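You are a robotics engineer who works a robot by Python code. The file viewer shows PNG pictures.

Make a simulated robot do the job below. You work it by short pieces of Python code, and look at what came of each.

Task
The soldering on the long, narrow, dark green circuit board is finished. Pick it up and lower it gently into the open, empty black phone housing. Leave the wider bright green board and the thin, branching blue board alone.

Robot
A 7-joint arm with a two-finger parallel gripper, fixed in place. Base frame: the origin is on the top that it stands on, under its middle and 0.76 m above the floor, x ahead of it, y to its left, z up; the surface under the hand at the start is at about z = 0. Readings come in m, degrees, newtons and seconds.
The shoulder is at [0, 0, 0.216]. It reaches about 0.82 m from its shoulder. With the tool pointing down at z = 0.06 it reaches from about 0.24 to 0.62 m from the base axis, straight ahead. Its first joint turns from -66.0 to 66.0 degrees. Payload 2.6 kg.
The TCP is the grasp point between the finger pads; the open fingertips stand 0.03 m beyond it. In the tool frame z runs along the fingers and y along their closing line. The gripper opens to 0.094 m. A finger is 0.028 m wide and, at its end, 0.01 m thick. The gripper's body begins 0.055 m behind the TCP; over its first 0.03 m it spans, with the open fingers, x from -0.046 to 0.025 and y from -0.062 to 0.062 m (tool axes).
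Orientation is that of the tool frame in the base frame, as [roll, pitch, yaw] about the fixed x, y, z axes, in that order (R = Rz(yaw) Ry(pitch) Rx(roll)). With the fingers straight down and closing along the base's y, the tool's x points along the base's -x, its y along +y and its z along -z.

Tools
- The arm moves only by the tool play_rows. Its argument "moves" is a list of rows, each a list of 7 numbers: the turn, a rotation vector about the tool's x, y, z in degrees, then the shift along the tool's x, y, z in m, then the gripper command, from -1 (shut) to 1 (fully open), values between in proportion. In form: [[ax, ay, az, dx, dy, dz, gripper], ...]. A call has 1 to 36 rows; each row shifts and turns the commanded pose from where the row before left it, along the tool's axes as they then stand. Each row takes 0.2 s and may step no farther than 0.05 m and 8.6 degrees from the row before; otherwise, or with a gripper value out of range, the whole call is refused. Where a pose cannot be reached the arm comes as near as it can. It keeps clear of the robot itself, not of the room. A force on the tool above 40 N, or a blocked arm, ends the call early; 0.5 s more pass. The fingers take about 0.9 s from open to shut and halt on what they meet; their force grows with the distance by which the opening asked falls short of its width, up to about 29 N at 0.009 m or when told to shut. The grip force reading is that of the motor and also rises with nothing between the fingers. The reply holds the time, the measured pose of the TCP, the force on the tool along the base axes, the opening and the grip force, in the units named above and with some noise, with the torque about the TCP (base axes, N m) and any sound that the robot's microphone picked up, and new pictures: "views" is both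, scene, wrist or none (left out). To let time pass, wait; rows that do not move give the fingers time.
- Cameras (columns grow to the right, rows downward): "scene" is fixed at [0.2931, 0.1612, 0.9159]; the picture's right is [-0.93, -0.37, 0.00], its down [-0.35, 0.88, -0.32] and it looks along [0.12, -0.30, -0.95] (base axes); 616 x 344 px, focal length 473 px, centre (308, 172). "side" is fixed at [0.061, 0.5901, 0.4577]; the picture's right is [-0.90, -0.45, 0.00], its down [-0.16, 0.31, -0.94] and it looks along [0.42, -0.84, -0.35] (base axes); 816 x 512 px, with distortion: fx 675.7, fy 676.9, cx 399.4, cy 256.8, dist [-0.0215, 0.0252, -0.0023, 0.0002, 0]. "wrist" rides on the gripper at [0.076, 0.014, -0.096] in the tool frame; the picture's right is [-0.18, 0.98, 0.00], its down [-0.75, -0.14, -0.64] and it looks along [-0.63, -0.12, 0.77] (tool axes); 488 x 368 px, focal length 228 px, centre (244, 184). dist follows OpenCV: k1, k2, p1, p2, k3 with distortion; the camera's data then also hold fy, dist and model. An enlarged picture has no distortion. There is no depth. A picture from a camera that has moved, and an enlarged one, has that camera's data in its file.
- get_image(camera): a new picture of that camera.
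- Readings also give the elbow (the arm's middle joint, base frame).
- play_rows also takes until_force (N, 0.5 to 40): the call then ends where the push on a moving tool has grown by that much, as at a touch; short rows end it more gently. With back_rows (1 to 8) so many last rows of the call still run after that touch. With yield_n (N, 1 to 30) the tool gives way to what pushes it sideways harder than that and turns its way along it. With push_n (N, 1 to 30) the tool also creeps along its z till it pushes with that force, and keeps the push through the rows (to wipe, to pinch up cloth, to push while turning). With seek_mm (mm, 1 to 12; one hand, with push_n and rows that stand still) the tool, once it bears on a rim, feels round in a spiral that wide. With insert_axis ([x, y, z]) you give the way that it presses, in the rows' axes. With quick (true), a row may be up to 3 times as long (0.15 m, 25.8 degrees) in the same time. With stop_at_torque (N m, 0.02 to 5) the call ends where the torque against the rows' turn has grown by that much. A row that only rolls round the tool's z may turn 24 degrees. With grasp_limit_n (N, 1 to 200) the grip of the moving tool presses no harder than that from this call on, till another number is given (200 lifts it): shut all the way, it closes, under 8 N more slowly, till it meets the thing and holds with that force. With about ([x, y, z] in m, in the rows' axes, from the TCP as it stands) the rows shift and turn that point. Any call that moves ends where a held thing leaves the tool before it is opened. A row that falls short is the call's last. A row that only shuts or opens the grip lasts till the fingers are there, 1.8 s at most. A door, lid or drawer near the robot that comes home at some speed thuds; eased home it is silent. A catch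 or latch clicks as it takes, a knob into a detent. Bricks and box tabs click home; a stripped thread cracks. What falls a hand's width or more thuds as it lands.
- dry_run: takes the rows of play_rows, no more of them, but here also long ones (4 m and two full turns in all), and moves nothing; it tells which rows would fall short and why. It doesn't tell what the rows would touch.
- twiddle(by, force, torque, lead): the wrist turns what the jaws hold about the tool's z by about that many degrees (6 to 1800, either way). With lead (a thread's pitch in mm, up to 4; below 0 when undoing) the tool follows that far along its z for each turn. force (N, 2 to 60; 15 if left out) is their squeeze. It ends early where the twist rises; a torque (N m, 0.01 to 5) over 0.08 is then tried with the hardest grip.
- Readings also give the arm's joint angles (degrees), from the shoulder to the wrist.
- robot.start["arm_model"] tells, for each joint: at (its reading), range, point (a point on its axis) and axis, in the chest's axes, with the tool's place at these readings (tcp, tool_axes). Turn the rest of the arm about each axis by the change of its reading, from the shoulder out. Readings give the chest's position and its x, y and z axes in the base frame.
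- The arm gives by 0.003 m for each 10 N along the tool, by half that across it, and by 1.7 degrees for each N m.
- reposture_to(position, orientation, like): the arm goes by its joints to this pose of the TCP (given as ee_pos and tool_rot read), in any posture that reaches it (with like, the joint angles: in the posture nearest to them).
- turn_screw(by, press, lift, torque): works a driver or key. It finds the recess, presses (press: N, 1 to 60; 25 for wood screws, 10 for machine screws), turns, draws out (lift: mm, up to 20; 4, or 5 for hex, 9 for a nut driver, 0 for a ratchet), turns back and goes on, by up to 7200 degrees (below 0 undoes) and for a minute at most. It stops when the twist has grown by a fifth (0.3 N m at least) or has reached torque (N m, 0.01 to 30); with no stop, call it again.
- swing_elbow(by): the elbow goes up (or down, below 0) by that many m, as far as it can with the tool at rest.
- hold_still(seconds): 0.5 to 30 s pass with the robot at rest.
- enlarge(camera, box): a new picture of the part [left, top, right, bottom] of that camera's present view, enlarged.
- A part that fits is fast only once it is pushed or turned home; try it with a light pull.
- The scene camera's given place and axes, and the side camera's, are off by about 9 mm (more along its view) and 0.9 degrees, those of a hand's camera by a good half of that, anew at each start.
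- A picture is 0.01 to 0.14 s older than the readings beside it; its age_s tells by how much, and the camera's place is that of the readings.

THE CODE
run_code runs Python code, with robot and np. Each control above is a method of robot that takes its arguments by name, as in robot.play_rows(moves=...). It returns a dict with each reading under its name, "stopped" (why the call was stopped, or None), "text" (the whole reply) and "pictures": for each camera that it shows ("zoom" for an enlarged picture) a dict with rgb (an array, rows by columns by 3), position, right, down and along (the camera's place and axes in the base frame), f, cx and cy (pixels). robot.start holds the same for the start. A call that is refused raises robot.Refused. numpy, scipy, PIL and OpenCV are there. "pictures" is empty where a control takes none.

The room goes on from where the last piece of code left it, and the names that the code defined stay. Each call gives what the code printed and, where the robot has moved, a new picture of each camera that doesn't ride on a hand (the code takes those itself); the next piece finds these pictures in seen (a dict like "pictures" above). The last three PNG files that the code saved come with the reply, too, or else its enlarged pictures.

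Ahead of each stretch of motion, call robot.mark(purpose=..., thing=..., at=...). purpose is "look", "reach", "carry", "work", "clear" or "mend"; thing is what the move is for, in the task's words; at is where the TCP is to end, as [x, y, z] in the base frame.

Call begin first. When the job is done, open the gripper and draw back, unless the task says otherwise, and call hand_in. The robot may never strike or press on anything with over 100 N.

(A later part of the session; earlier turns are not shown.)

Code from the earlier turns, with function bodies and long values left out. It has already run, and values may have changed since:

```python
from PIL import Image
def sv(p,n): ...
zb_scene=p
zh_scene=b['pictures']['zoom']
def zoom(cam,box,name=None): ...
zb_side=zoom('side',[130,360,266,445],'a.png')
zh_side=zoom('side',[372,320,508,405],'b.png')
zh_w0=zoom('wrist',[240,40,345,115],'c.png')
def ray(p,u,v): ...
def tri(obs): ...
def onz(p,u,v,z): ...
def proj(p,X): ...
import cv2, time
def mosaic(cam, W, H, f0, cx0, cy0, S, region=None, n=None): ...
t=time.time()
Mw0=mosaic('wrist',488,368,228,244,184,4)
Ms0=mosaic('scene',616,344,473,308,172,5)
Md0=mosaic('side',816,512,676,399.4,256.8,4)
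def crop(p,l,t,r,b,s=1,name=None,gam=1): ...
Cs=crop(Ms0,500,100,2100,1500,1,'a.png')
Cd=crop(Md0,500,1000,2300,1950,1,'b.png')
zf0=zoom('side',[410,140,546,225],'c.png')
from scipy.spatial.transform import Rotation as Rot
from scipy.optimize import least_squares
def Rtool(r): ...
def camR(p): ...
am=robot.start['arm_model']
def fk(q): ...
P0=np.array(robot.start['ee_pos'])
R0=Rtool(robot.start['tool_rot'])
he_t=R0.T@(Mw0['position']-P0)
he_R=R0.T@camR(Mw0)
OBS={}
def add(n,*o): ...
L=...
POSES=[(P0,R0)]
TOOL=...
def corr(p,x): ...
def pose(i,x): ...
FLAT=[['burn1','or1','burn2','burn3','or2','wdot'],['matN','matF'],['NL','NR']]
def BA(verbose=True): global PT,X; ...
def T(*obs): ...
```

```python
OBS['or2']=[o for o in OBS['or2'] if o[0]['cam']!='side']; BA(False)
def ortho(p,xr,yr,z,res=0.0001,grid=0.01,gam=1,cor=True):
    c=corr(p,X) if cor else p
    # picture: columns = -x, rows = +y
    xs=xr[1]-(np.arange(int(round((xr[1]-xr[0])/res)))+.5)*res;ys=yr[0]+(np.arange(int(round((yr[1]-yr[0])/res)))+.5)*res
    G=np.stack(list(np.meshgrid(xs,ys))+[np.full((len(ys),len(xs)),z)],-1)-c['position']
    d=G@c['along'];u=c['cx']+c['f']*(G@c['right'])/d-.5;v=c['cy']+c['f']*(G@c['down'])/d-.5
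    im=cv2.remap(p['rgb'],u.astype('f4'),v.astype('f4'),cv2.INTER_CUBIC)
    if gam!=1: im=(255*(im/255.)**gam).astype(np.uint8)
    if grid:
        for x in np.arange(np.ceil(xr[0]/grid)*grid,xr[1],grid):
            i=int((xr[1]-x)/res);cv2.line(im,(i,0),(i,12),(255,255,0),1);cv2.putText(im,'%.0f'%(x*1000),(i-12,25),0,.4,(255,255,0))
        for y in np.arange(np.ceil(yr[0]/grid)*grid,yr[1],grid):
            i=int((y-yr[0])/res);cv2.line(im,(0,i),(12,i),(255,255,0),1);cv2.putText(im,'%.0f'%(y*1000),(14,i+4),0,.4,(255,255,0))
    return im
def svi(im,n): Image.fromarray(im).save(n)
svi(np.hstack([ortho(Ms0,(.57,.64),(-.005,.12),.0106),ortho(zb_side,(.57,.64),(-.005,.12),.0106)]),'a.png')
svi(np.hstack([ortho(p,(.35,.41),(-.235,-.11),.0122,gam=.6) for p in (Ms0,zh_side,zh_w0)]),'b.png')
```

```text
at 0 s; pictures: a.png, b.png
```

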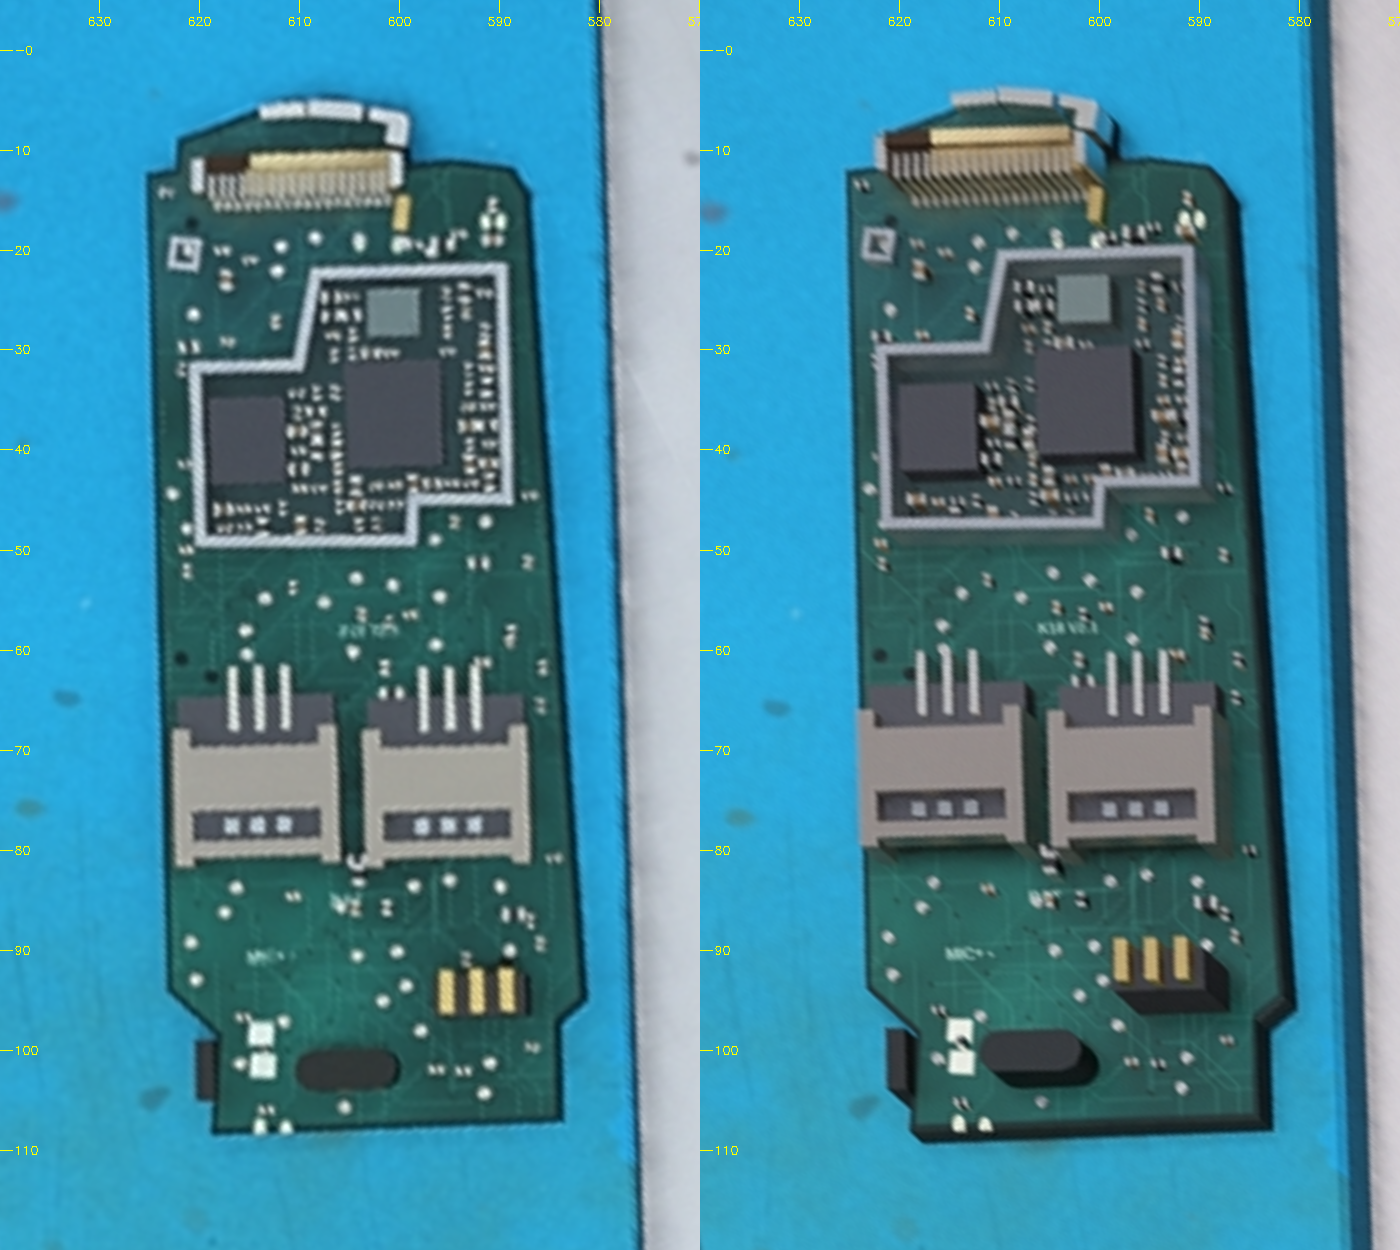

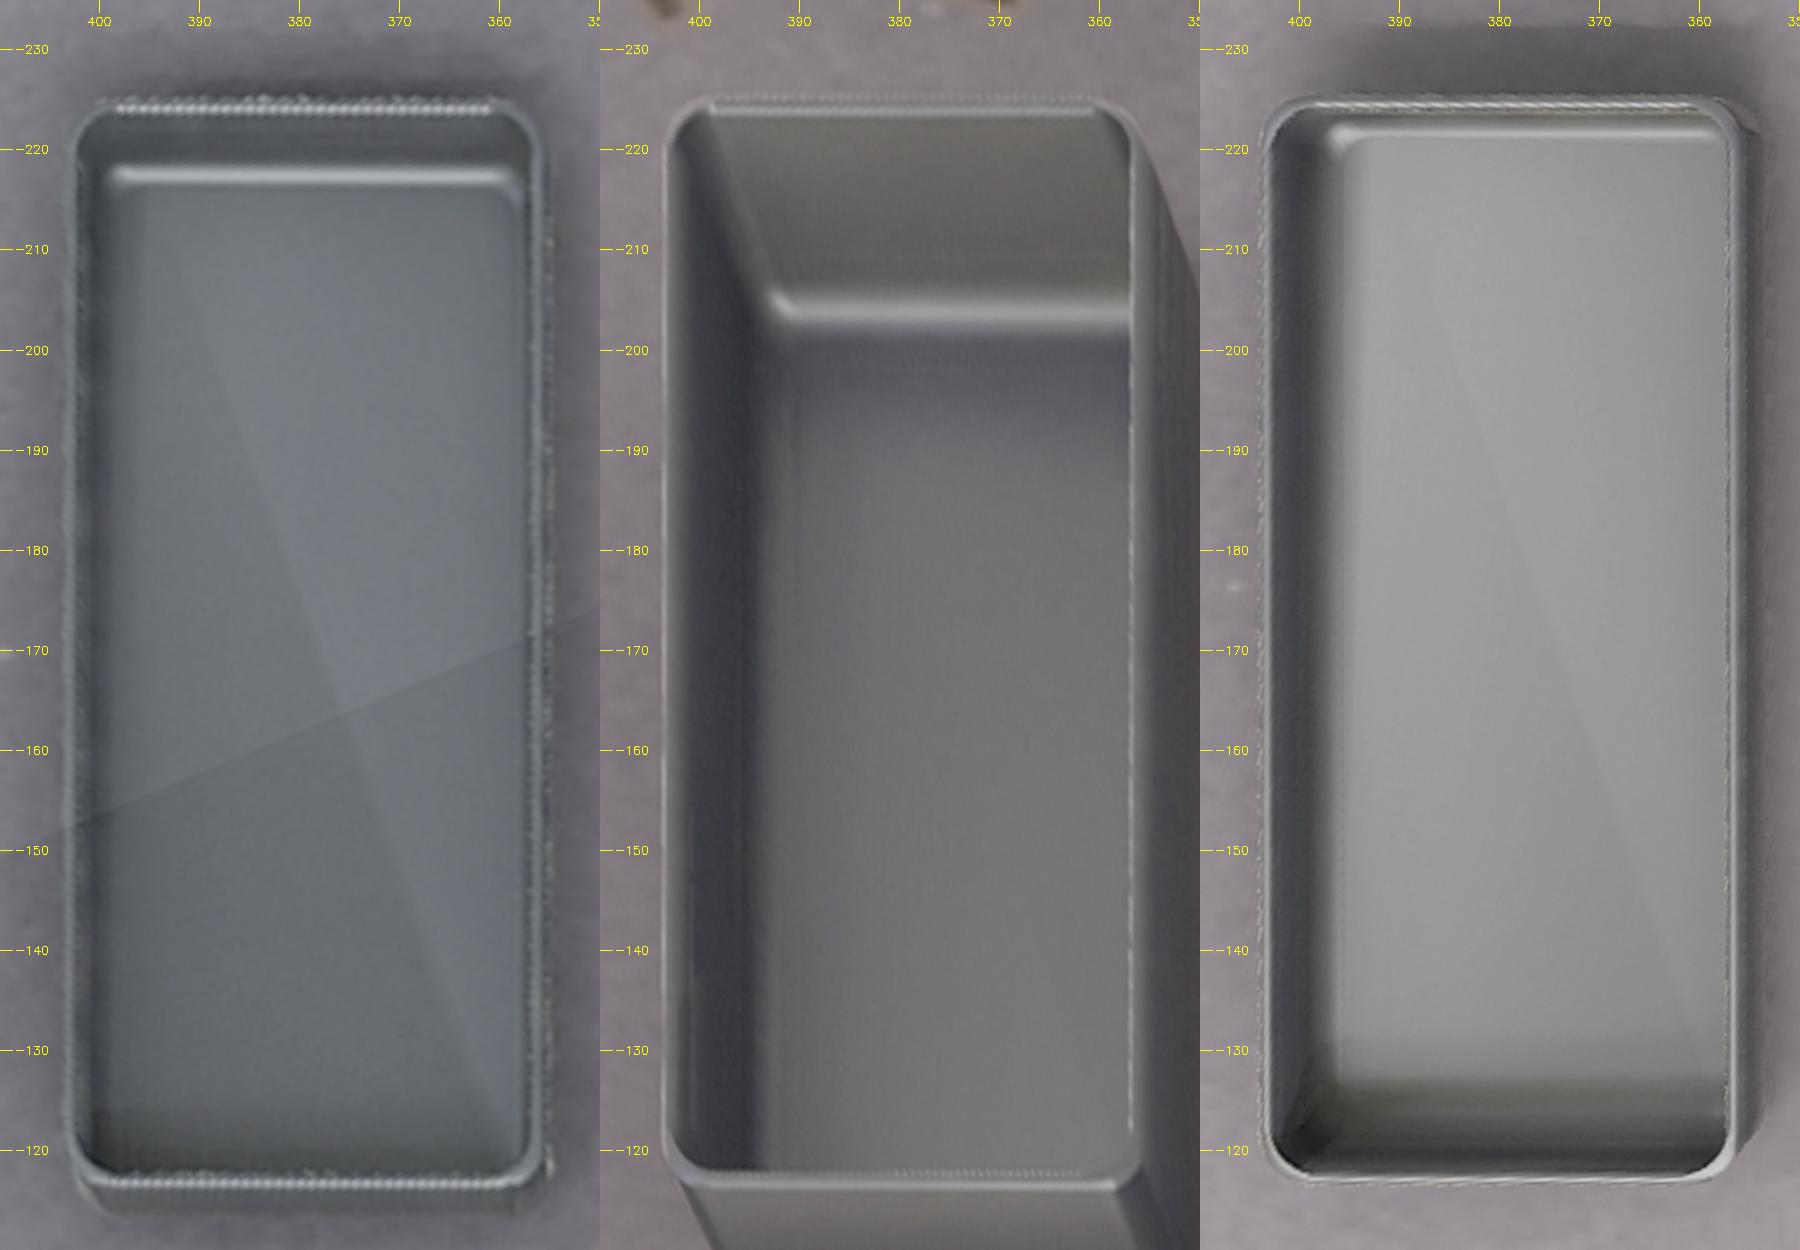

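```python
def Rgoal(yaw,tilt=0):
    # tool x points to base +y turned by yaw; tilt>0 dips the tool's -x side
    a=np.radians(90+yaw);x=np.array([np.cos(a),np.sin(a),0]);z=np.array([0,0,-1.]);R=np.array([x,np.cross(z,x),z]).T
    return R@Rot.from_rotvec([0,np.radians(tilt),0]).as_matrix()
def rows_from(P,R,way):
    rows=[]
    for p,r,g in way:
        rows.append([*Rot.from_matrix(R.T@r).as_rotvec(degrees=True),*(R.T@(p-P)),g]);P,R=p,r
    return [[float(v) for v in r] for r in rows]
def ss(t): t=np.clip(t,0,1);return t*t*(3-2*t)
def bez(C,t):
    C=[np.array(c,float) for c in C]
    while len(C)>1:C=[a*(1-t)+b*t for a,b in zip(C,C[1:])]
    return C[0]
def curve(C,Ra,Rb,ga,gb,n,r0=0,r1=1):
    ts=np.linspace(0,1,400);pts=np.array([bez(C,t) for t in ts]);s=np.r_[0,np.cumsum(np.linalg.norm(np.diff(pts,axis=0),axis=1))];s/=s[-1]
    rv=Rot.from_matrix(Ra.T@Rb).as_rotvec();W=[]
    for i in range(1,n+1):
        u=ss(i/n);W.append((bez(C,np.interp(u,s,ts)),Ra@Rot.from_rotvec(rv*ss((i/n-r0)/(r1-r0))).as_matrix(),ga+(gb-ga)*ss(i/n*1.3)))
    return W
def gcmd(w): return 2*w/0.094-1
Rg=Rgoal(2.6);Ppre=np.array([0.6025,0.091,0.070])
W=curve([P0,P0+[.10,.14,-.03],Ppre+[-.01,-.012,.10],Ppre],R0,Rg,1,gcmd(0.054),20,0,.9)
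rows=rows_from(P0,R0,W)
print(np.array([w[0] for w in W]));print(np.abs(np.array(rows)).max(0),np.linalg.norm(np.array(rows)[:,3:6],axis=1).max())
d=robot.dry_run(moves=rows+[[0,0,0,0,0,.034,0]]);print(d['text'])
```

```text
[[ 0.3599 -0.2297  0.2427]
 [ 0.3654 -0.2221  0.2411]
 [ 0.3741 -0.2101  0.2384]
 [ 0.3856 -0.1942  0.2349]
 [ 0.3995 -0.1751  0.2305]
 [ 0.4155 -0.1534  0.2252]
 [ 0.4331 -0.1297  0.219 ]
 [ 0.452  -0.1044  0.2119]
 [ 0.4717 -0.0783  0.2038]
 [ 0.4917 -0.0519  0.1946]
 [ 0.5116 -0.0259  0.1843]
 [ 0.5308 -0.0008  0.1726]
 [ 0.5489  0.0226  0.1595]
 [ 0.5651  0.0435  0.1449]
 [ 0.5789  0.0612  0.1291]
 [ 0.5896  0.0748  0.1124]
 [ 0.5967  0.0838  0.0962]
 [ 0.6006  0.0886  0.0825]
 [ 0.6021  0.0905  0.0733]
 [ 0.6025  0.091   0.07  ]]
[0.0063 0.0066 7.2534 0.0145 0.0329 0.0167 0.9897] 0.03437803533016713
every row is in reach
at 0 s; pictures: scene, side
```

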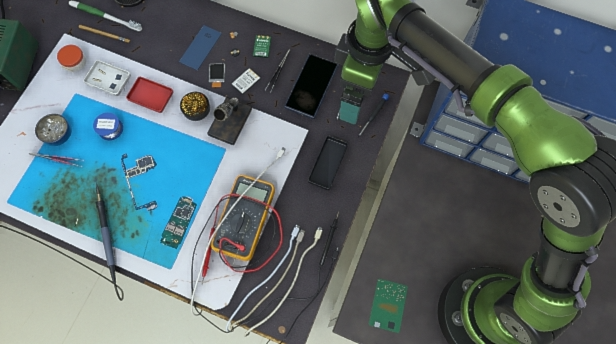

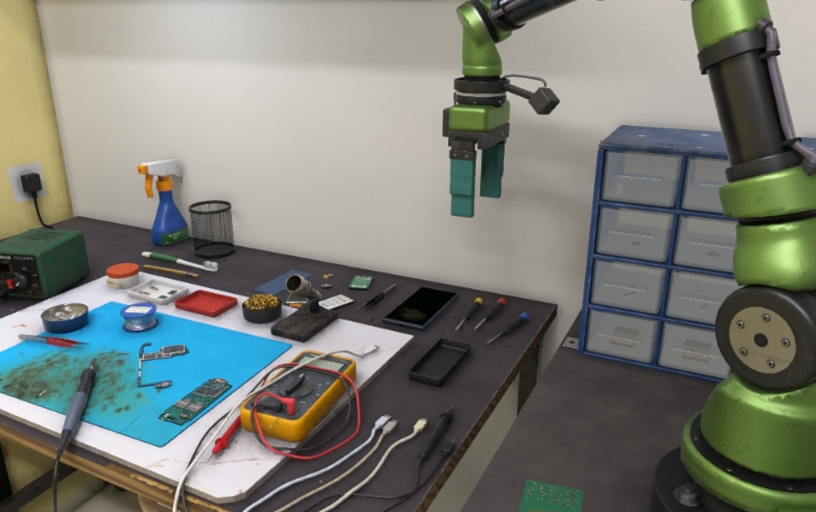

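```python
Ppre=np.array([0.6025,0.091,0.060])
W=curve([P0,P0+[.10,.14,-.03],Ppre+[-.008,-.01,.11],Ppre],R0,Rg,1,gcmd(0.054),20,0,.9)
robot.mark(purpose='reach',thing='long, narrow, dark green circuit board',at=[0.6025,0.091,0.0385])
r1=robot.play_rows(moves=rows_from(P0,R0,W),views='wrist');print(r1['text'])
Pc,Rc=Ppre.copy(),Rg.copy()
w=r1['pictures']['wrist'];print({k:v for k,v in w.items() if k!='rgb'});sv(w,'a.png')
```

```text
clock: 4.4
ee_pos: [0.6044, 0.0924, 0.0598]
tool_rot: [-180.0, -0.1, 92.6]
force: [0.7, -0.8, 0.0]
wrist_torque: [0.01, -0.02, 0.0]
gripper_width: 0.0548
grip_force: 0.0
joint angles: [-11.4, 70.7, -10.5, 30.9, -18.1, 94.4, 65.0]
elbow: [0.298, 0.0563, 0.2917]
joints allow a turn about the tool's z of: [110.0, -240.0]
chest position: [-0.0002, 0.0004, 0.2162]
chest axes: [[1.0, 0.0, 0.0], [0.0, 1.0, 0.0], [0.0, 0.0, 1.0]]
{'position': array([0.6145, 0.1693, 0.1557]), 'right': array([ 0.9901, -0.1402, -0.0002]), 'down': array([-0.1075, -0.7603,  0.6405]), 'along': array([-0.0899, -0.6341, -0.7679]), 'f': 227.8, 'cx': 244.0, 'cy': 184.0, 'age_s': 0.049}
at 4 s; pictures: scene, side, a.png
```

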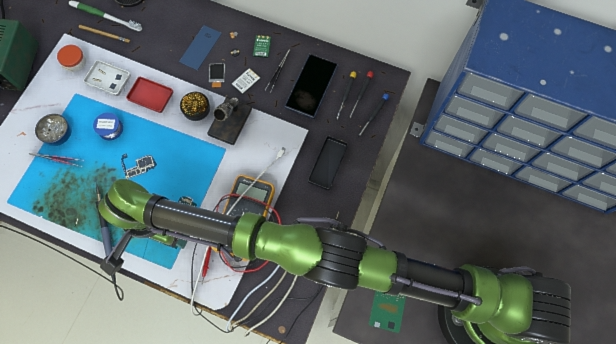

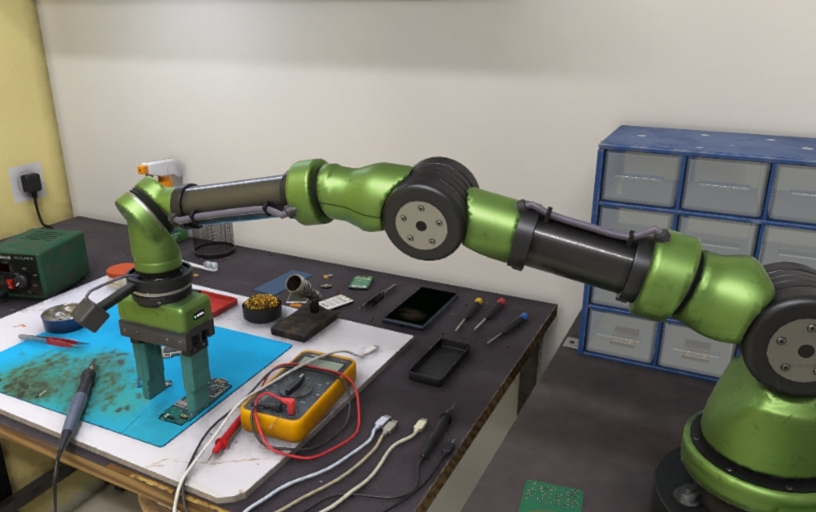

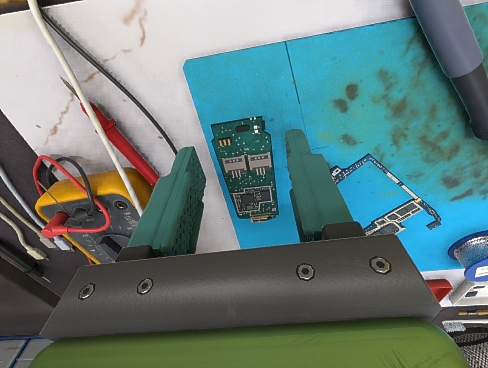

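```python
Mw1=mosaic('wrist',488,368,228,244,184,4,region=[30,0,450,270]);Mw1['cam']='wrist';Mw1['pose']=1;sv(Mw1,'a.png')
print({k:v for k,v in Mw1.items() if k!='rgb'})
zf1=zoom('side',[115,355,251,440],'b.png');zf1['cam']='side'
print(fk(r1['joint angles']))
for i in range(3):
    g=robot.get_image(camera='wrist');print(g['text'],g['pictures']['wrist']['position'])
```

```text
{'position': array([0.6145, 0.1693, 0.1557]), 'right': array([ 0.9901, -0.1402, -0.0002]), 'down': array([-0.1075, -0.7603,  0.6405]), 'along': array([-0.0899, -0.6341, -0.7679]), 'f': 912, 'cx': 856, 'cy': 736, 'cam': 'wrist', 'pose': 1}
side {'position': array([0.061 , 0.5901, 0.4577]), 'right': array([-0.8954, -0.4452,  0.    ]), 'down': array([-0.1554,  0.3126, -0.9371]), 'along': array([ 0.4172, -0.8391, -0.3491]), 'f': 4013.9, 'cx': 1699.0, 'cy': -584.4, 'age_s': 0.088} (510, 816, 3)
(array([0.6038, 0.0921, 0.0596]), array([[-0.0439,  0.999 , -0.0008],
       [ 0.999 ,  0.0439,  0.0031],
       [ 0.0031, -0.0006, -1.    ]]))
taken [0.6145 0.1693 0.1557]
taken [0.6145 0.1693 0.1557]
taken [0.6145 0.1693 0.1557]
at 4 s; pictures: a.png, b.png
```

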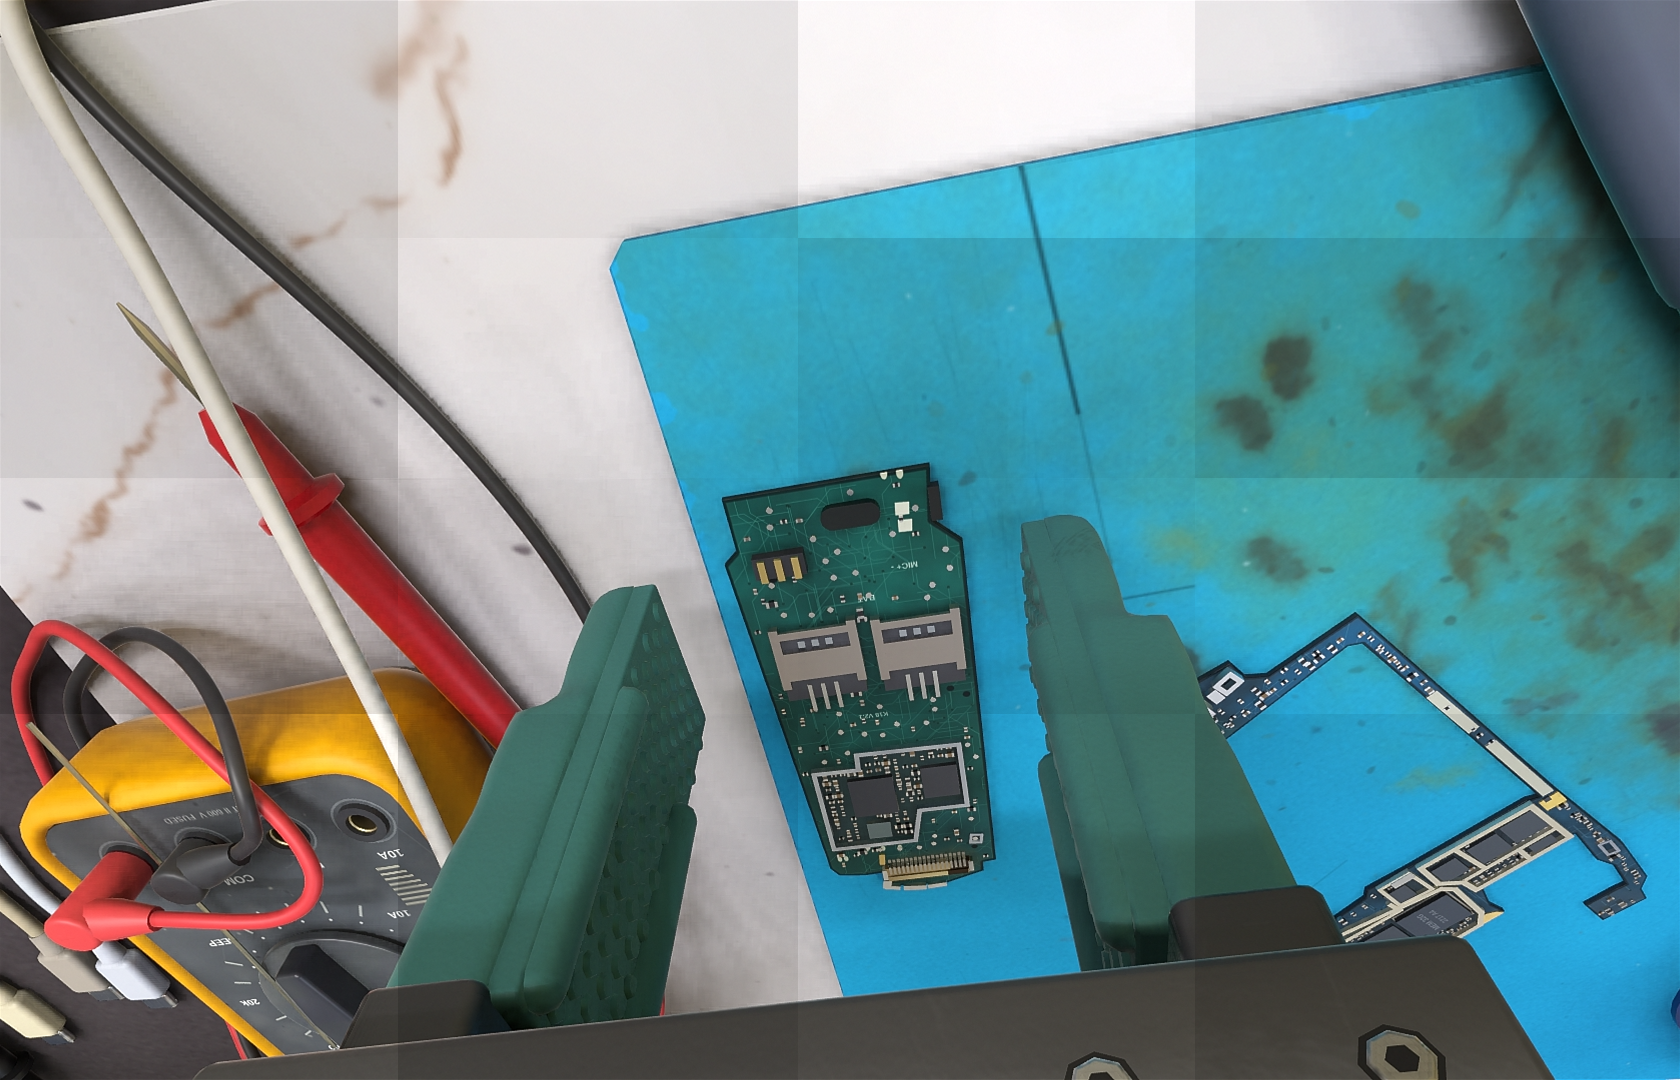

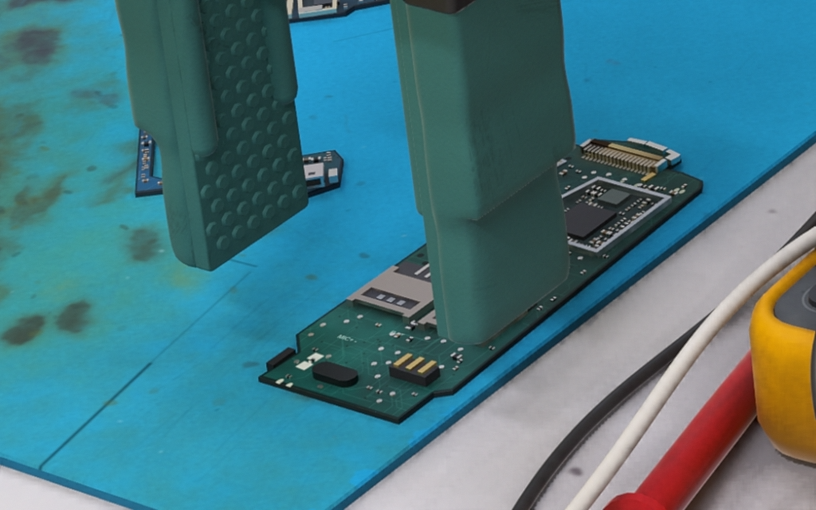

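```python
he_t=np.array([0.0763,0.0143,-0.0959])
def pose_from_cam(p):
    C=camR(p);U,_,V=np.linalg.svd(C);R=(U@V)@he_R.T;return np.array(p['position'])-R@he_t,R
he_R1=Rtool(r1['tool_rot']).T@camR(Mw1);print(he_R1)
U,_,V=np.linalg.svd(he_R+he_R1);he_R=U@V
POSES[:]=[pose_from_cam(Mw0),pose_from_cam(Mw1)];print(POSES)
add('NL',(Mw1,927,469));add('NR',(Mw1,724,502));add('blueL',(Mw1,1356,618));add('rprobe',(Mw1,119,304));add('matN',(Mw1,610,269))
add('sc1',(Mw1,1022,167),(zf1,41,467),(Cs,215,1193));add('sc2',(Mw1,1078,413),(zf1,153,363),(Cs,239,1103))
add('wp1',(Mw1,902,509),(zf1,305,366),(zb_side,215,336));add('wp2',(Mw1,905,525),(zf1,315,357),(zb_side,225,327))
add('sp1',(Mw1,522,549),(Cs,480,1171));add('sp2',(Mw1,32,505),(Cs,612,1293),(Cd,528,859))
add('chip',(Mw1,880,830),(zb_side,524,167),(Cs,439,941));add('sq',(Mw1,976,839),(zb_side,466,132),(Cs,398,908))
add('wire',(Mw1,28,724),(Cs,664,1226),(Cd,575,714))
add('gold',(Mw1,1552,800),(Cs,133,784),(Cd,58,439))
FLAT[:]=[['burn1','or1','burn2','burn3','or2','wdot'],['matN','matF','sc1','sc2'],['NL','NR','wp1','wp2'],['slab','sp1','sp2']]
h=.0272
TOOL+=[(Mw1,1,(0.0135,-h,0.0295),655,586,.0007),(Mw1,1,(-0.0135,-h,0.0295),705,718,.0007),(Mw1,1,(0.0135,h,0.0295),1021,523,.0007),(zf1,1,(0.0137,h,0.0298),210,271,.0007),(zf1,1,(-0.0137,h,0.0298),309,205,.0007)]
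BA()
zt=PT['NL'][2]
svi(np.hstack([ortho(p,(.57,.64),(-.005,.12),zt) for p in (Ms0,Mw1)]),'a.png')
```

```text
[[-0.185  -0.7535 -0.6307]
 [ 0.9827 -0.1419 -0.1186]
 [-0.0001 -0.6418  0.7668]]
[(array([ 0.358 , -0.2315,  0.2432]), array([[-1.    , -0.0003,  0.0006],
       [-0.0003,  1.    ,  0.0003],
       [-0.0006,  0.0003, -1.    ]])), (array([0.6036, 0.0925, 0.0598]), array([[-0.0451,  0.999 , -0.0004],
       [ 0.999 ,  0.0451,  0.0006],
       [ 0.0006, -0.0003, -1.    ]]))]
NL wrist 0 [-3.3726 -1.3142]
sp2 scene None [35.3993  7.353 ]
tool wrist 0 (0.0135, -0.047, 0.0295) [ 0.082  -0.0753]
tool wrist 0 (-0.0135, -0.047, 0.0295) [0.2226 0.2403]
tool wrist 0 (0.0135, 0.047, 0.0295) [-0.3843  0.1443]
tool wrist 0 (-0.0135, 0.047, 0.0295) [-0.3441 -0.3384]
tool side 0 (-0.014, -0.047, 0.03) [-0.0677 -0.3556]
tool side 0 (0.014, -0.047, 0.03) [ 0.0795 -0.3013]
tool side 0 (-0.014, 0.057, 0.03) [ 0.5235 -0.1037]
tool side 0 (0.014, 0.057, 0.03) [-0.2599  0.1719]
tool wrist 1 (0.0135, -0.0272, 0.0295) [ 0.6221 -0.441 ]
tool wrist 1 (-0.0135, -0.0272, 0.0295) [0.7871 0.0351]
tool wrist 1 (0.0135, 0.0272, 0.0295) [-0.7885  0.0419]
tool side 1 (0.0137, 0.0272, 0.0298) [-0.0778  0.1901]
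tool side 1 (-0.0137, 0.0272, 0.0298) [-0.2124 -0.1762]
cost 48.44135880371251
[[ 0.0039 -0.004   0.0048 -0.0028  0.0065  0.0075]
 [ 0.0041 -0.0055  0.0008 -0.0024 -0.0029  0.0018]
 [ 0.002   0.0018  0.0033  0.0037 -0.0003  0.0008]
 [ 0.      0.     -0.     -0.0002  0.     -0.001 ]
 [-0.0001  0.     -0.     -0.0001 -0.0002  0.0006]]
[[0.0036 0.0032 0.0021 0.0033 0.0038 0.0023]
 [0.0022 0.0016 0.0018 0.0015 0.0023 0.0024]
 [0.0005 0.0005 0.0005 0.0021 0.0027 0.0023]]
slab [ 0.4446 -0.2212  0.0067] [0.0008 0.0007 0.0007]
tabc [ 0.288  -0.4439 -0.0008] [0.0011 0.0015 0.0013]
bsd [ 0.3417 -0.2478  0.0036] [0.0008 0.0008 0.0009]
bprobe [ 0.3219 -0.0815  0.0071] [0.0006 0.0007 0.0008]
tw1 [ 0.5679 -0.2741  0.0039] [0.001  0.0009 0.0011]
tw2 [ 0.5548 -0.2739  0.0037] [0.0009 0.0009 0.0011]
burn1 [ 0.3134 -0.2644 -0.0009] [0.0008 0.0009 0.0007]
or1 [ 0.3479 -0.2754 -0.0009] [0.0008 0.0008 0.0007]
burn2 [ 0.381  -0.2598 -0.0009] [0.0008 0.0008 0.0007]
burn3 [ 0.4145 -0.2603 -0.001 ] [0.0008 0.0008 0.0007]
or2 [ 0.4293 -0.3326 -0.0009] [0.001  0.0009 0.0008]
matN [0.5758 0.1441 0.0083] [0.0007 0.0006 0.0008]
matF [ 0.585  -0.1144  0.0085] [0.0008 0.0008 0.0008]
rprobe [0.5072 0.1505 0.0144] [0.0007 0.0006 0.0007]
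spk [ 0.67   -0.3378  0.0027] [0.0012 0.0012 0.0013]
vib [ 0.6901 -0.3821  0.0013] [0.0014 0.0013 0.0014]
NL [0.6183 0.109  0.0106] [0.0006 0.0007 0.0008]
NR [0.5842 0.1074 0.0104] [0.0006 0.0006 0.0007]
blueL [0.6935 0.0691 0.0102] [0.0009 0.0009 0.0011]
wdot [ 0.3955  0.1074 -0.0009] [0.0008 0.0008 0.0007]
dial [ 0.487  -0.0003  0.0467] [0.0006 0.0006 0.0007]
sc1 [0.635  0.1484 0.0087] [0.0007 0.0006 0.0008]
sc2 [0.6429 0.1136 0.0087] [0.0007 0.0007 0.0008]
wp1 [0.6135 0.1022 0.0104] [0.0006 0.0006 0.0007]
wp2 [0.6138 0.0992 0.0105] [0.0006 0.0006 0.0007]
sp1 [0.5457 0.102  0.0067] [0.0006 0.0006 0.0007]
sp2 [0.4652 0.1218 0.0068] [0.0007 0.0007 0.0006]
chip [0.6004 0.0271 0.0112] [0.0006 0.0007 0.0008]
sq [0.6213 0.0213 0.0111] [0.0006 0.0007 0.0008]
wire [0.4662 0.0961 0.0354] [0.0007 0.0006 0.0006]
gold [0.7444 0.0157 0.0105] [0.001  0.001  0.0011]
at 4 s; pictures: a.png
```

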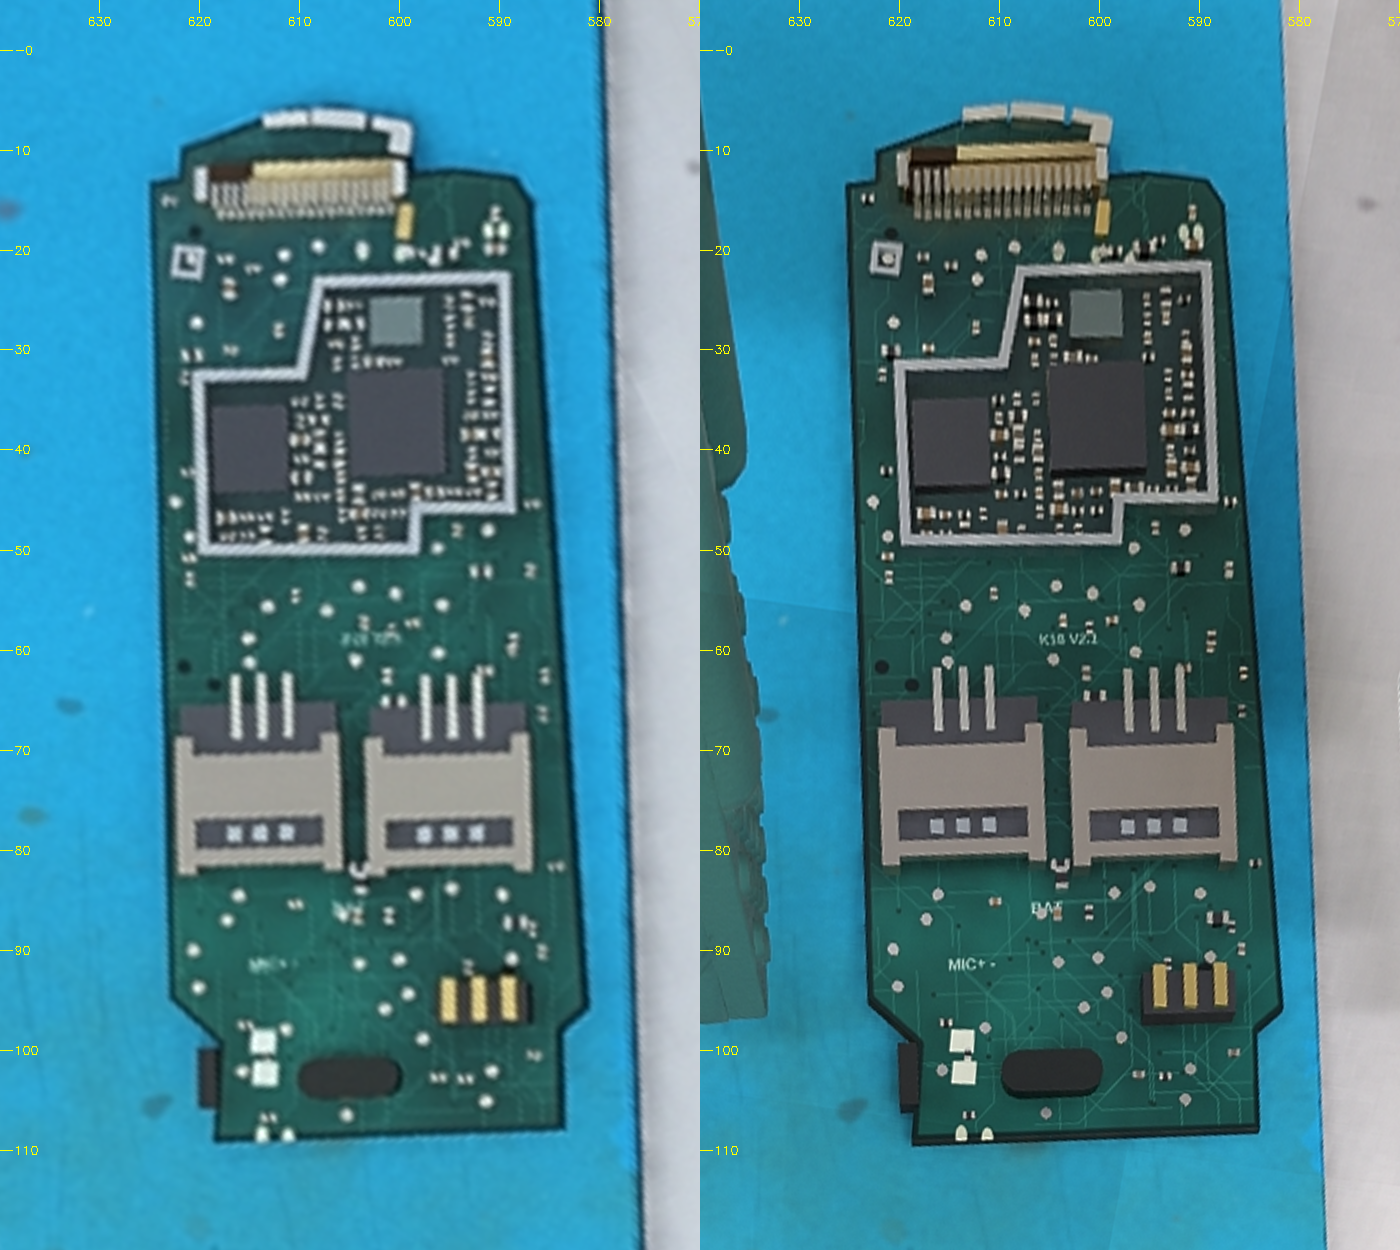

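```python
OBS['sp2']=[o for o in OBS['sp2'] if o[0]['cam']!='scene']
Pm,Rm=POSES[1]
Rg2=Rgoal(2.85);gw=gcmd(0.0465)
dz=np.cumsum([.004,.0045,.0045,.003,.0015,.001]+[.0005]*12)
W=[]
for i,d in enumerate(dz):
    u=min(1,(i+1)/3)
    W.append((np.r_[Pm[:2]*(1-u)+np.array([0.6027,0.0900])*u,Pm[2]-d],Rm@Rot.from_rotvec(u*Rot.from_matrix(Rm.T@Rg2).as_rotvec()).as_matrix(),gw))
robot.mark(purpose='reach',thing='long, narrow, dark green circuit board',at=[0.6027,0.090,0.0387])
r2=robot.play_rows(moves=rows_from(Pm,Rm,W),until_force=2.5,views='wrist');print(r2['text'])
print(pose_from_cam(r2['pictures']['wrist']))
z=zoom('side',[130,360,266,445],'a.png');z=zoom('wrist',[170,100,320,213],'b.png')
```

```text
clock: 7.5
ee_pos: [0.6026, 0.0894, 0.0407]
tool_rot: [-179.8, -0.1, 93.0]
force: [-0.6, -0.4, 0.3]
wrist_torque: [-0.01, 0.0, 0.01]
gripper_width: 0.0461
grip_force: 0.2
joint angles: [-11.2, 71.2, -10.0, 33.5, -16.9, 90.5, 65.8]
elbow: [0.2973, 0.0533, 0.2883]
joints allow a turn about the tool's z of: [110.0, -250.0]
chest position: [-0.0002, 0.0004, 0.2162]
chest axes: [[1.0, 0.0, 0.0], [0.0, 1.0, 0.0], [0.0, 0.0, 1.0]]
stopped in row 13: the force on the tool changed by as much as was asked; the commanded pose now lies on the row's line, as far along as the tool got
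(array([0.603 , 0.0901, 0.04  ]), array([[-0.0514,  0.9987, -0.0012],
       [ 0.9987,  0.0514,  0.0017],
       [ 0.0017, -0.0011, -1.    ]]))
side {'position': array([0.061 , 0.5901, 0.4577]), 'right': array([-0.8954, -0.4452,  0.    ]), 'down': array([-0.1554,  0.3126, -0.9371]), 'along': array([ 0.4172, -0.8391, -0.3491]), 'f': 4010.1, 'cx': 1608.2, 'cy': -613.1, 'age_s': 0.051} (510, 816, 3)
wrist {'position': array([0.6135, 0.1669, 0.136 ]), 'right': array([ 0.991 , -0.1339, -0.0011]), 'down': array([-0.1022, -0.7617,  0.6397]), 'along': array([-0.0866, -0.6339, -0.7686]), 'f': 741.1, 'cx': 240.7, 'cy': 273.5, 'age_s': 0.045} (368, 488, 3)
at 7 s; pictures: scene, side, a.png, b.png
```

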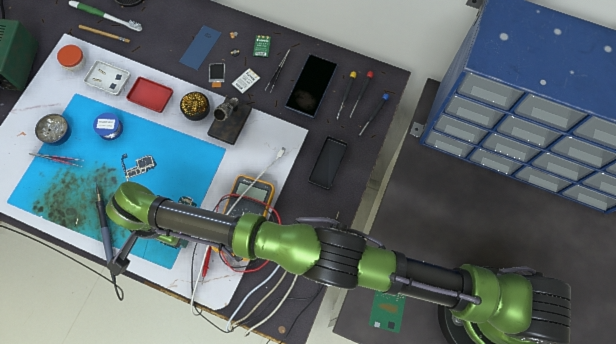

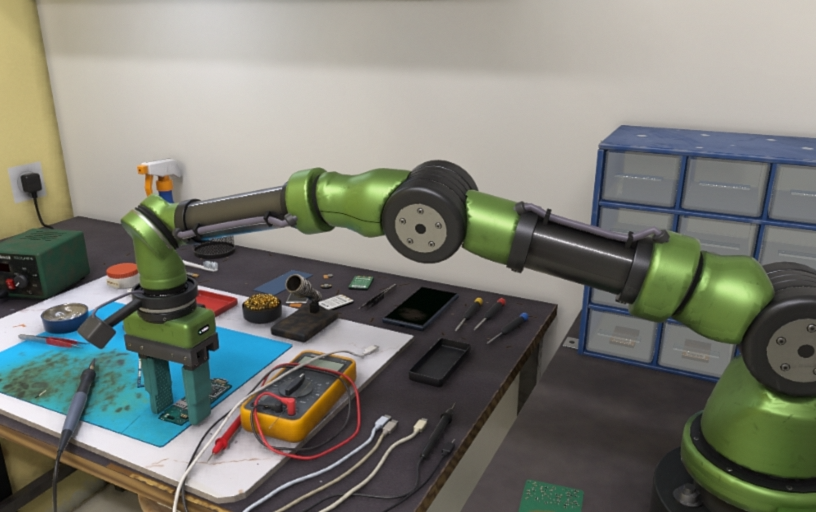

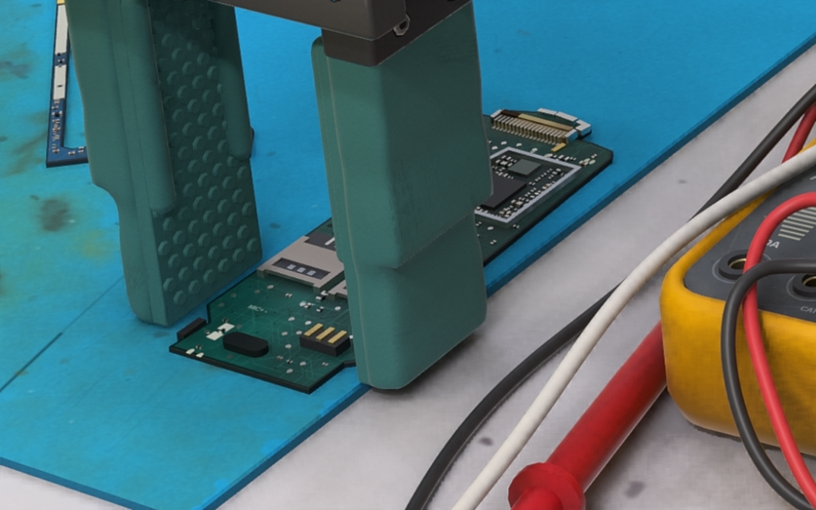

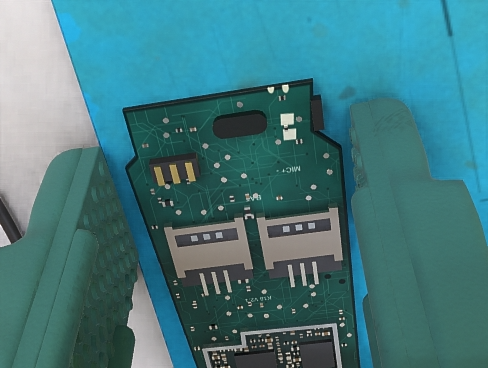

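```python
Mw2=mosaic('wrist',488,368,228,244,184,4,region=[160,100,340,270]);Mw2['cam']='wrist';Mw2['pose']=2
POSES[2:]=[pose_from_cam(Mw2)]
print(fk(r2['joint angles']))
# board template: flat test pads in the ortho of Mw1
ref=ortho(Mw1,(.57,.64),(-.005,.12),zt,grid=0)
pads=np.array([(981,255),(977,279),(1015,246),(894,322),(873,501),(888,536),(965,605),(1024,610),(1056,585),(1093,593),(1139,604),(1134,548),(1185,529),(1053,659),(1135,651),(946,637),(938,894),(926,919),(893,948),(898,986),(1058,961),(1098,958),(1106,992),(1084,1007),(1121,1037),(1115,892),(1150,886),(1200,893),(1190,1069),(1185,1099),(1046,1113),(985,1028),(962,1040),(964,1072),(942,1070)],float)-[700,0]
def o2w(uv,z=None): uv=np.atleast_2d(uv);return np.c_[.64-uv[:,0]*1e-4,-.005+uv[:,1]*1e-4,np.full(len(uv),zt if z is None else z)]
B0=np.array([.6024,.0953,zt])
def projN(c,Wp):
    G=Wp-c['position'];d=G@c['along'];return np.stack([c['cx']+c['f']*(G@c['right'])/d,c['cy']+c['f']*(G@c['down'])/d],-1)
def bmove(x,Wp): return (Wp-B0)@Rot.from_rotvec(x[3:]).as_matrix().T+B0+x[:3]
def board_view(c,x):
    uu,vv=np.meshgrid(np.arange(700)+.5,np.arange(1250)+.5)
    m=projN(c,bmove(x,o2w(np.c_[uu.ravel(),vv.ravel()]))).reshape(1250,700,2)-.5
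    return cv2.remap(c['rgb'],m[...,0].astype('f4'),m[...,1].astype('f4'),cv2.INTER_CUBIC)
def board_fit(cs,x=np.zeros(6),S=(25,10,5)):
    g0=cv2.GaussianBlur(ref[...,0],(0,0),1.5)
    for s in S:
        ob=[]
        for c in cs:
            g=cv2.GaussianBlur(board_view(c,x)[...,0],(0,0),1.2)
            for u,v in pads.astype(int):
                k=30 if s>12 else 12
                m=cv2.matchTemplate(g[v-k-s:v+k+s,u-k-s:u+k+s],g0[v-k:v+k,u-k:u+k],cv2.TM_CCOEFF_NORMED)
                j,i=np.unravel_index(m.argmax(),m.shape)
                if m.max()<.7 or min(i,j)==0 or max(i,j)==2*s: continue
                di=.5*(m[j,i-1]-m[j,i+1])/(m[j,i-1]-2*m[j,i]+m[j,i+1]);dj=.5*(m[j-1,i]-m[j+1,i])/(m[j-1,i]-2*m[j,i]+m[j+1,i])
                ob.append((c,o2w([u,v]),projN(c,bmove(x,o2w([u+i+di-s,v+j+dj-s])))))
        r=least_squares(lambda y:np.concatenate([(projN(c,bmove(y,w))-q).ravel() for c,w,q in ob]),x,loss='soft_l1',f_scale=.5,x_scale=.001);x=r.x
    print('n',len(ob),'rms',np.sqrt(np.mean(r.fun**2)),'shift',x[:3],'rot',np.degrees(x[3:]))
    return x
xb=board_fit([corr(Mw2,X)])
zf2=zoom('side',[130,360,266,445]);zf2['cam']='side'
c=corr(zf2,X);P,R=POSES[2]
for tp in [(0.0137,.0232,.0298),(-0.0137,.0232,.0298)]: print(proj(c,P+R@tp))
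crop(zf2,110,200,410,420,4,'a.png');sv(Mw2,'b.png')
```

```text
(array([0.6023, 0.0886, 0.0403]), array([[-0.051 ,  0.9987, -0.0025],
       [ 0.9987,  0.051 ,  0.0017],
       [ 0.0018, -0.0025, -1.    ]]))
n 35 rms 0.09827118753762687 shift [ 0.0007  0.0009 -0.0004] rot [ 0.1271 -0.0374 -0.1387]
side {'position': array([0.061 , 0.5901, 0.4577]), 'right': array([-0.8954, -0.4452,  0.    ]), 'down': array([-0.1554,  0.3126, -0.9371]), 'along': array([ 0.4172, -0.8391, -0.3491]), 'f': 4010.1, 'cx': 1608.2, 'cy': -613.1, 'age_s': 0.051} (510, 816, 3)
[159.5939 328.6436]
[255.2989 258.9304]
at 7 s; pictures: a.png, b.png
```

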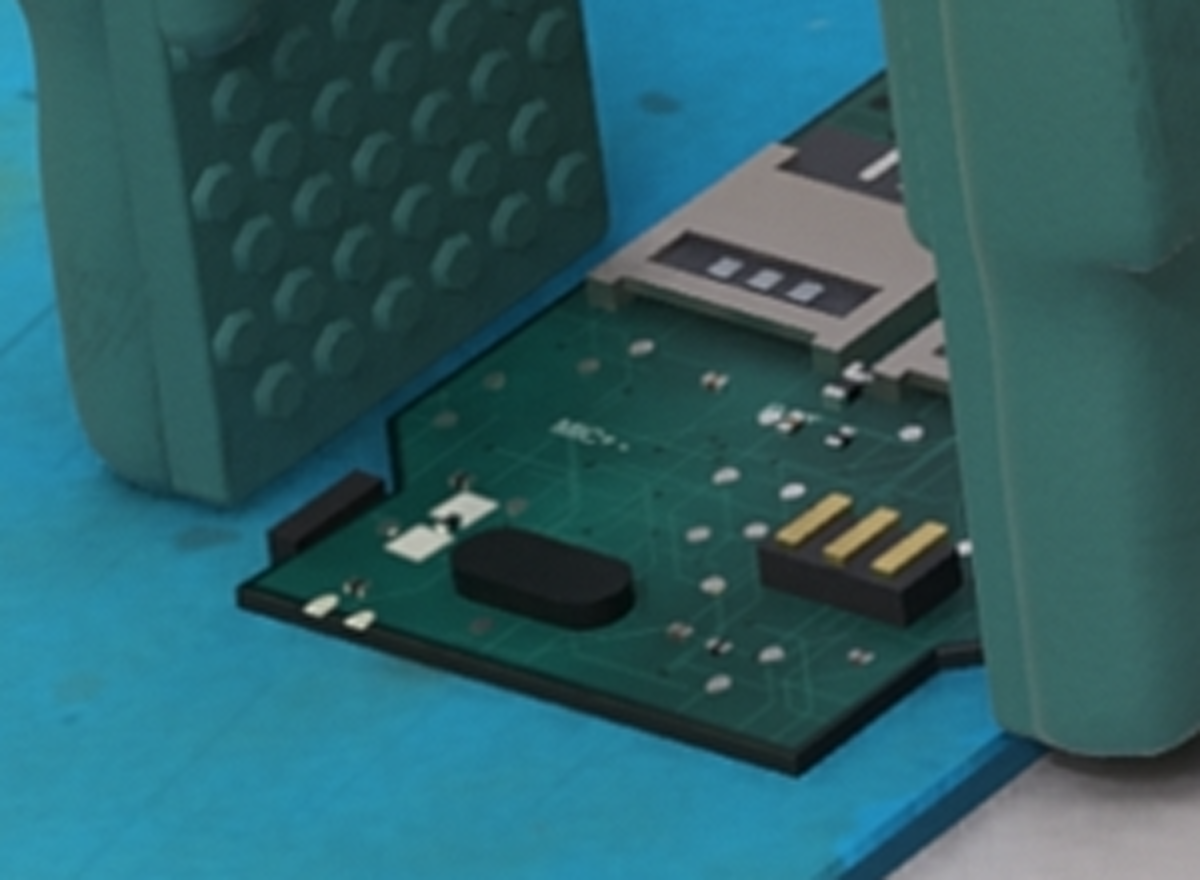

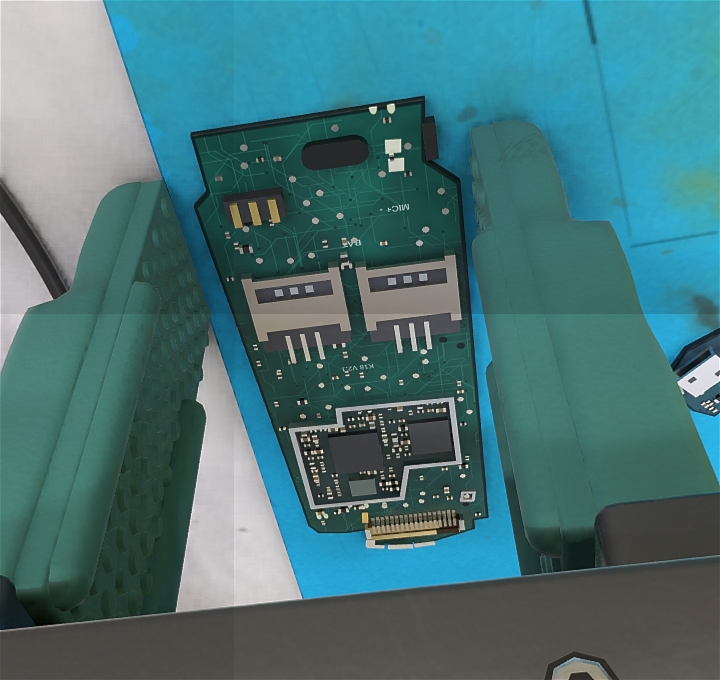

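```python
def recam(c,x):
    # camera as it stands if the board has not moved
    Rb=Rot.from_rotvec(x[3:]).as_matrix();q=dict(c)
    q['position']=Rb.T@(c['position']-B0-x[:3])+B0
    for k in ('right','down','along'):q[k]=Rb.T@c[k]
    return q
cw=recam(corr(Mw2,X),xb);cd=corr(zf2,X)
S=lambda u,v:(cd,110+u/4,200+v/4)
print('tip',tri([S(230,506),(cw,472,128)]))
print('NL top',tri([S(237,588),(cw,425,103)]),'bottom',tri([S(238,609),(cw,424,96)]))
print('NR top',tri([S(796,753),(cw,191,138)]),'bottom',tri([S(798,777),(cw,192,132)]))
print('wp',tri([S(420,542),(cw,393,147)]),'mat spot',tri([S(205,538),(cw,468,115)]))
crop(Mw2,380,70,580,220,5,'a.png')
```

```text
tip (array([0.6254, 0.1031, 0.0095]), [np.float64(5.020570875988572e-05), np.float64(5.0205708759886547e-05)])
NL top (array([0.6189, 0.1087, 0.0103]), [np.float64(0.0002549449828033978), np.float64(0.0002549449828034903)]) bottom (array([0.6188, 0.1091, 0.0092]), [np.float64(8.103440282747388e-05), np.float64(8.103440282753803e-05)])
NR top (array([0.584 , 0.1075, 0.0105]), [np.float64(6.661957197338277e-05), np.float64(6.661957197342485e-05)]) bottom (array([0.584 , 0.1077, 0.0091]), [np.float64(3.147252452298538e-05), np.float64(3.1472524523030525e-05)])
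wp (array([0.6136, 0.1021, 0.0104]), [np.float64(5.47432891229869e-05), np.float64(5.474328912295758e-05)]) mat spot (array([0.625 , 0.1052, 0.0091]), [np.float64(4.3805027928729606e-05), np.float64(4.380502792873173e-05)])
at 7 s; pictures: a.png
```

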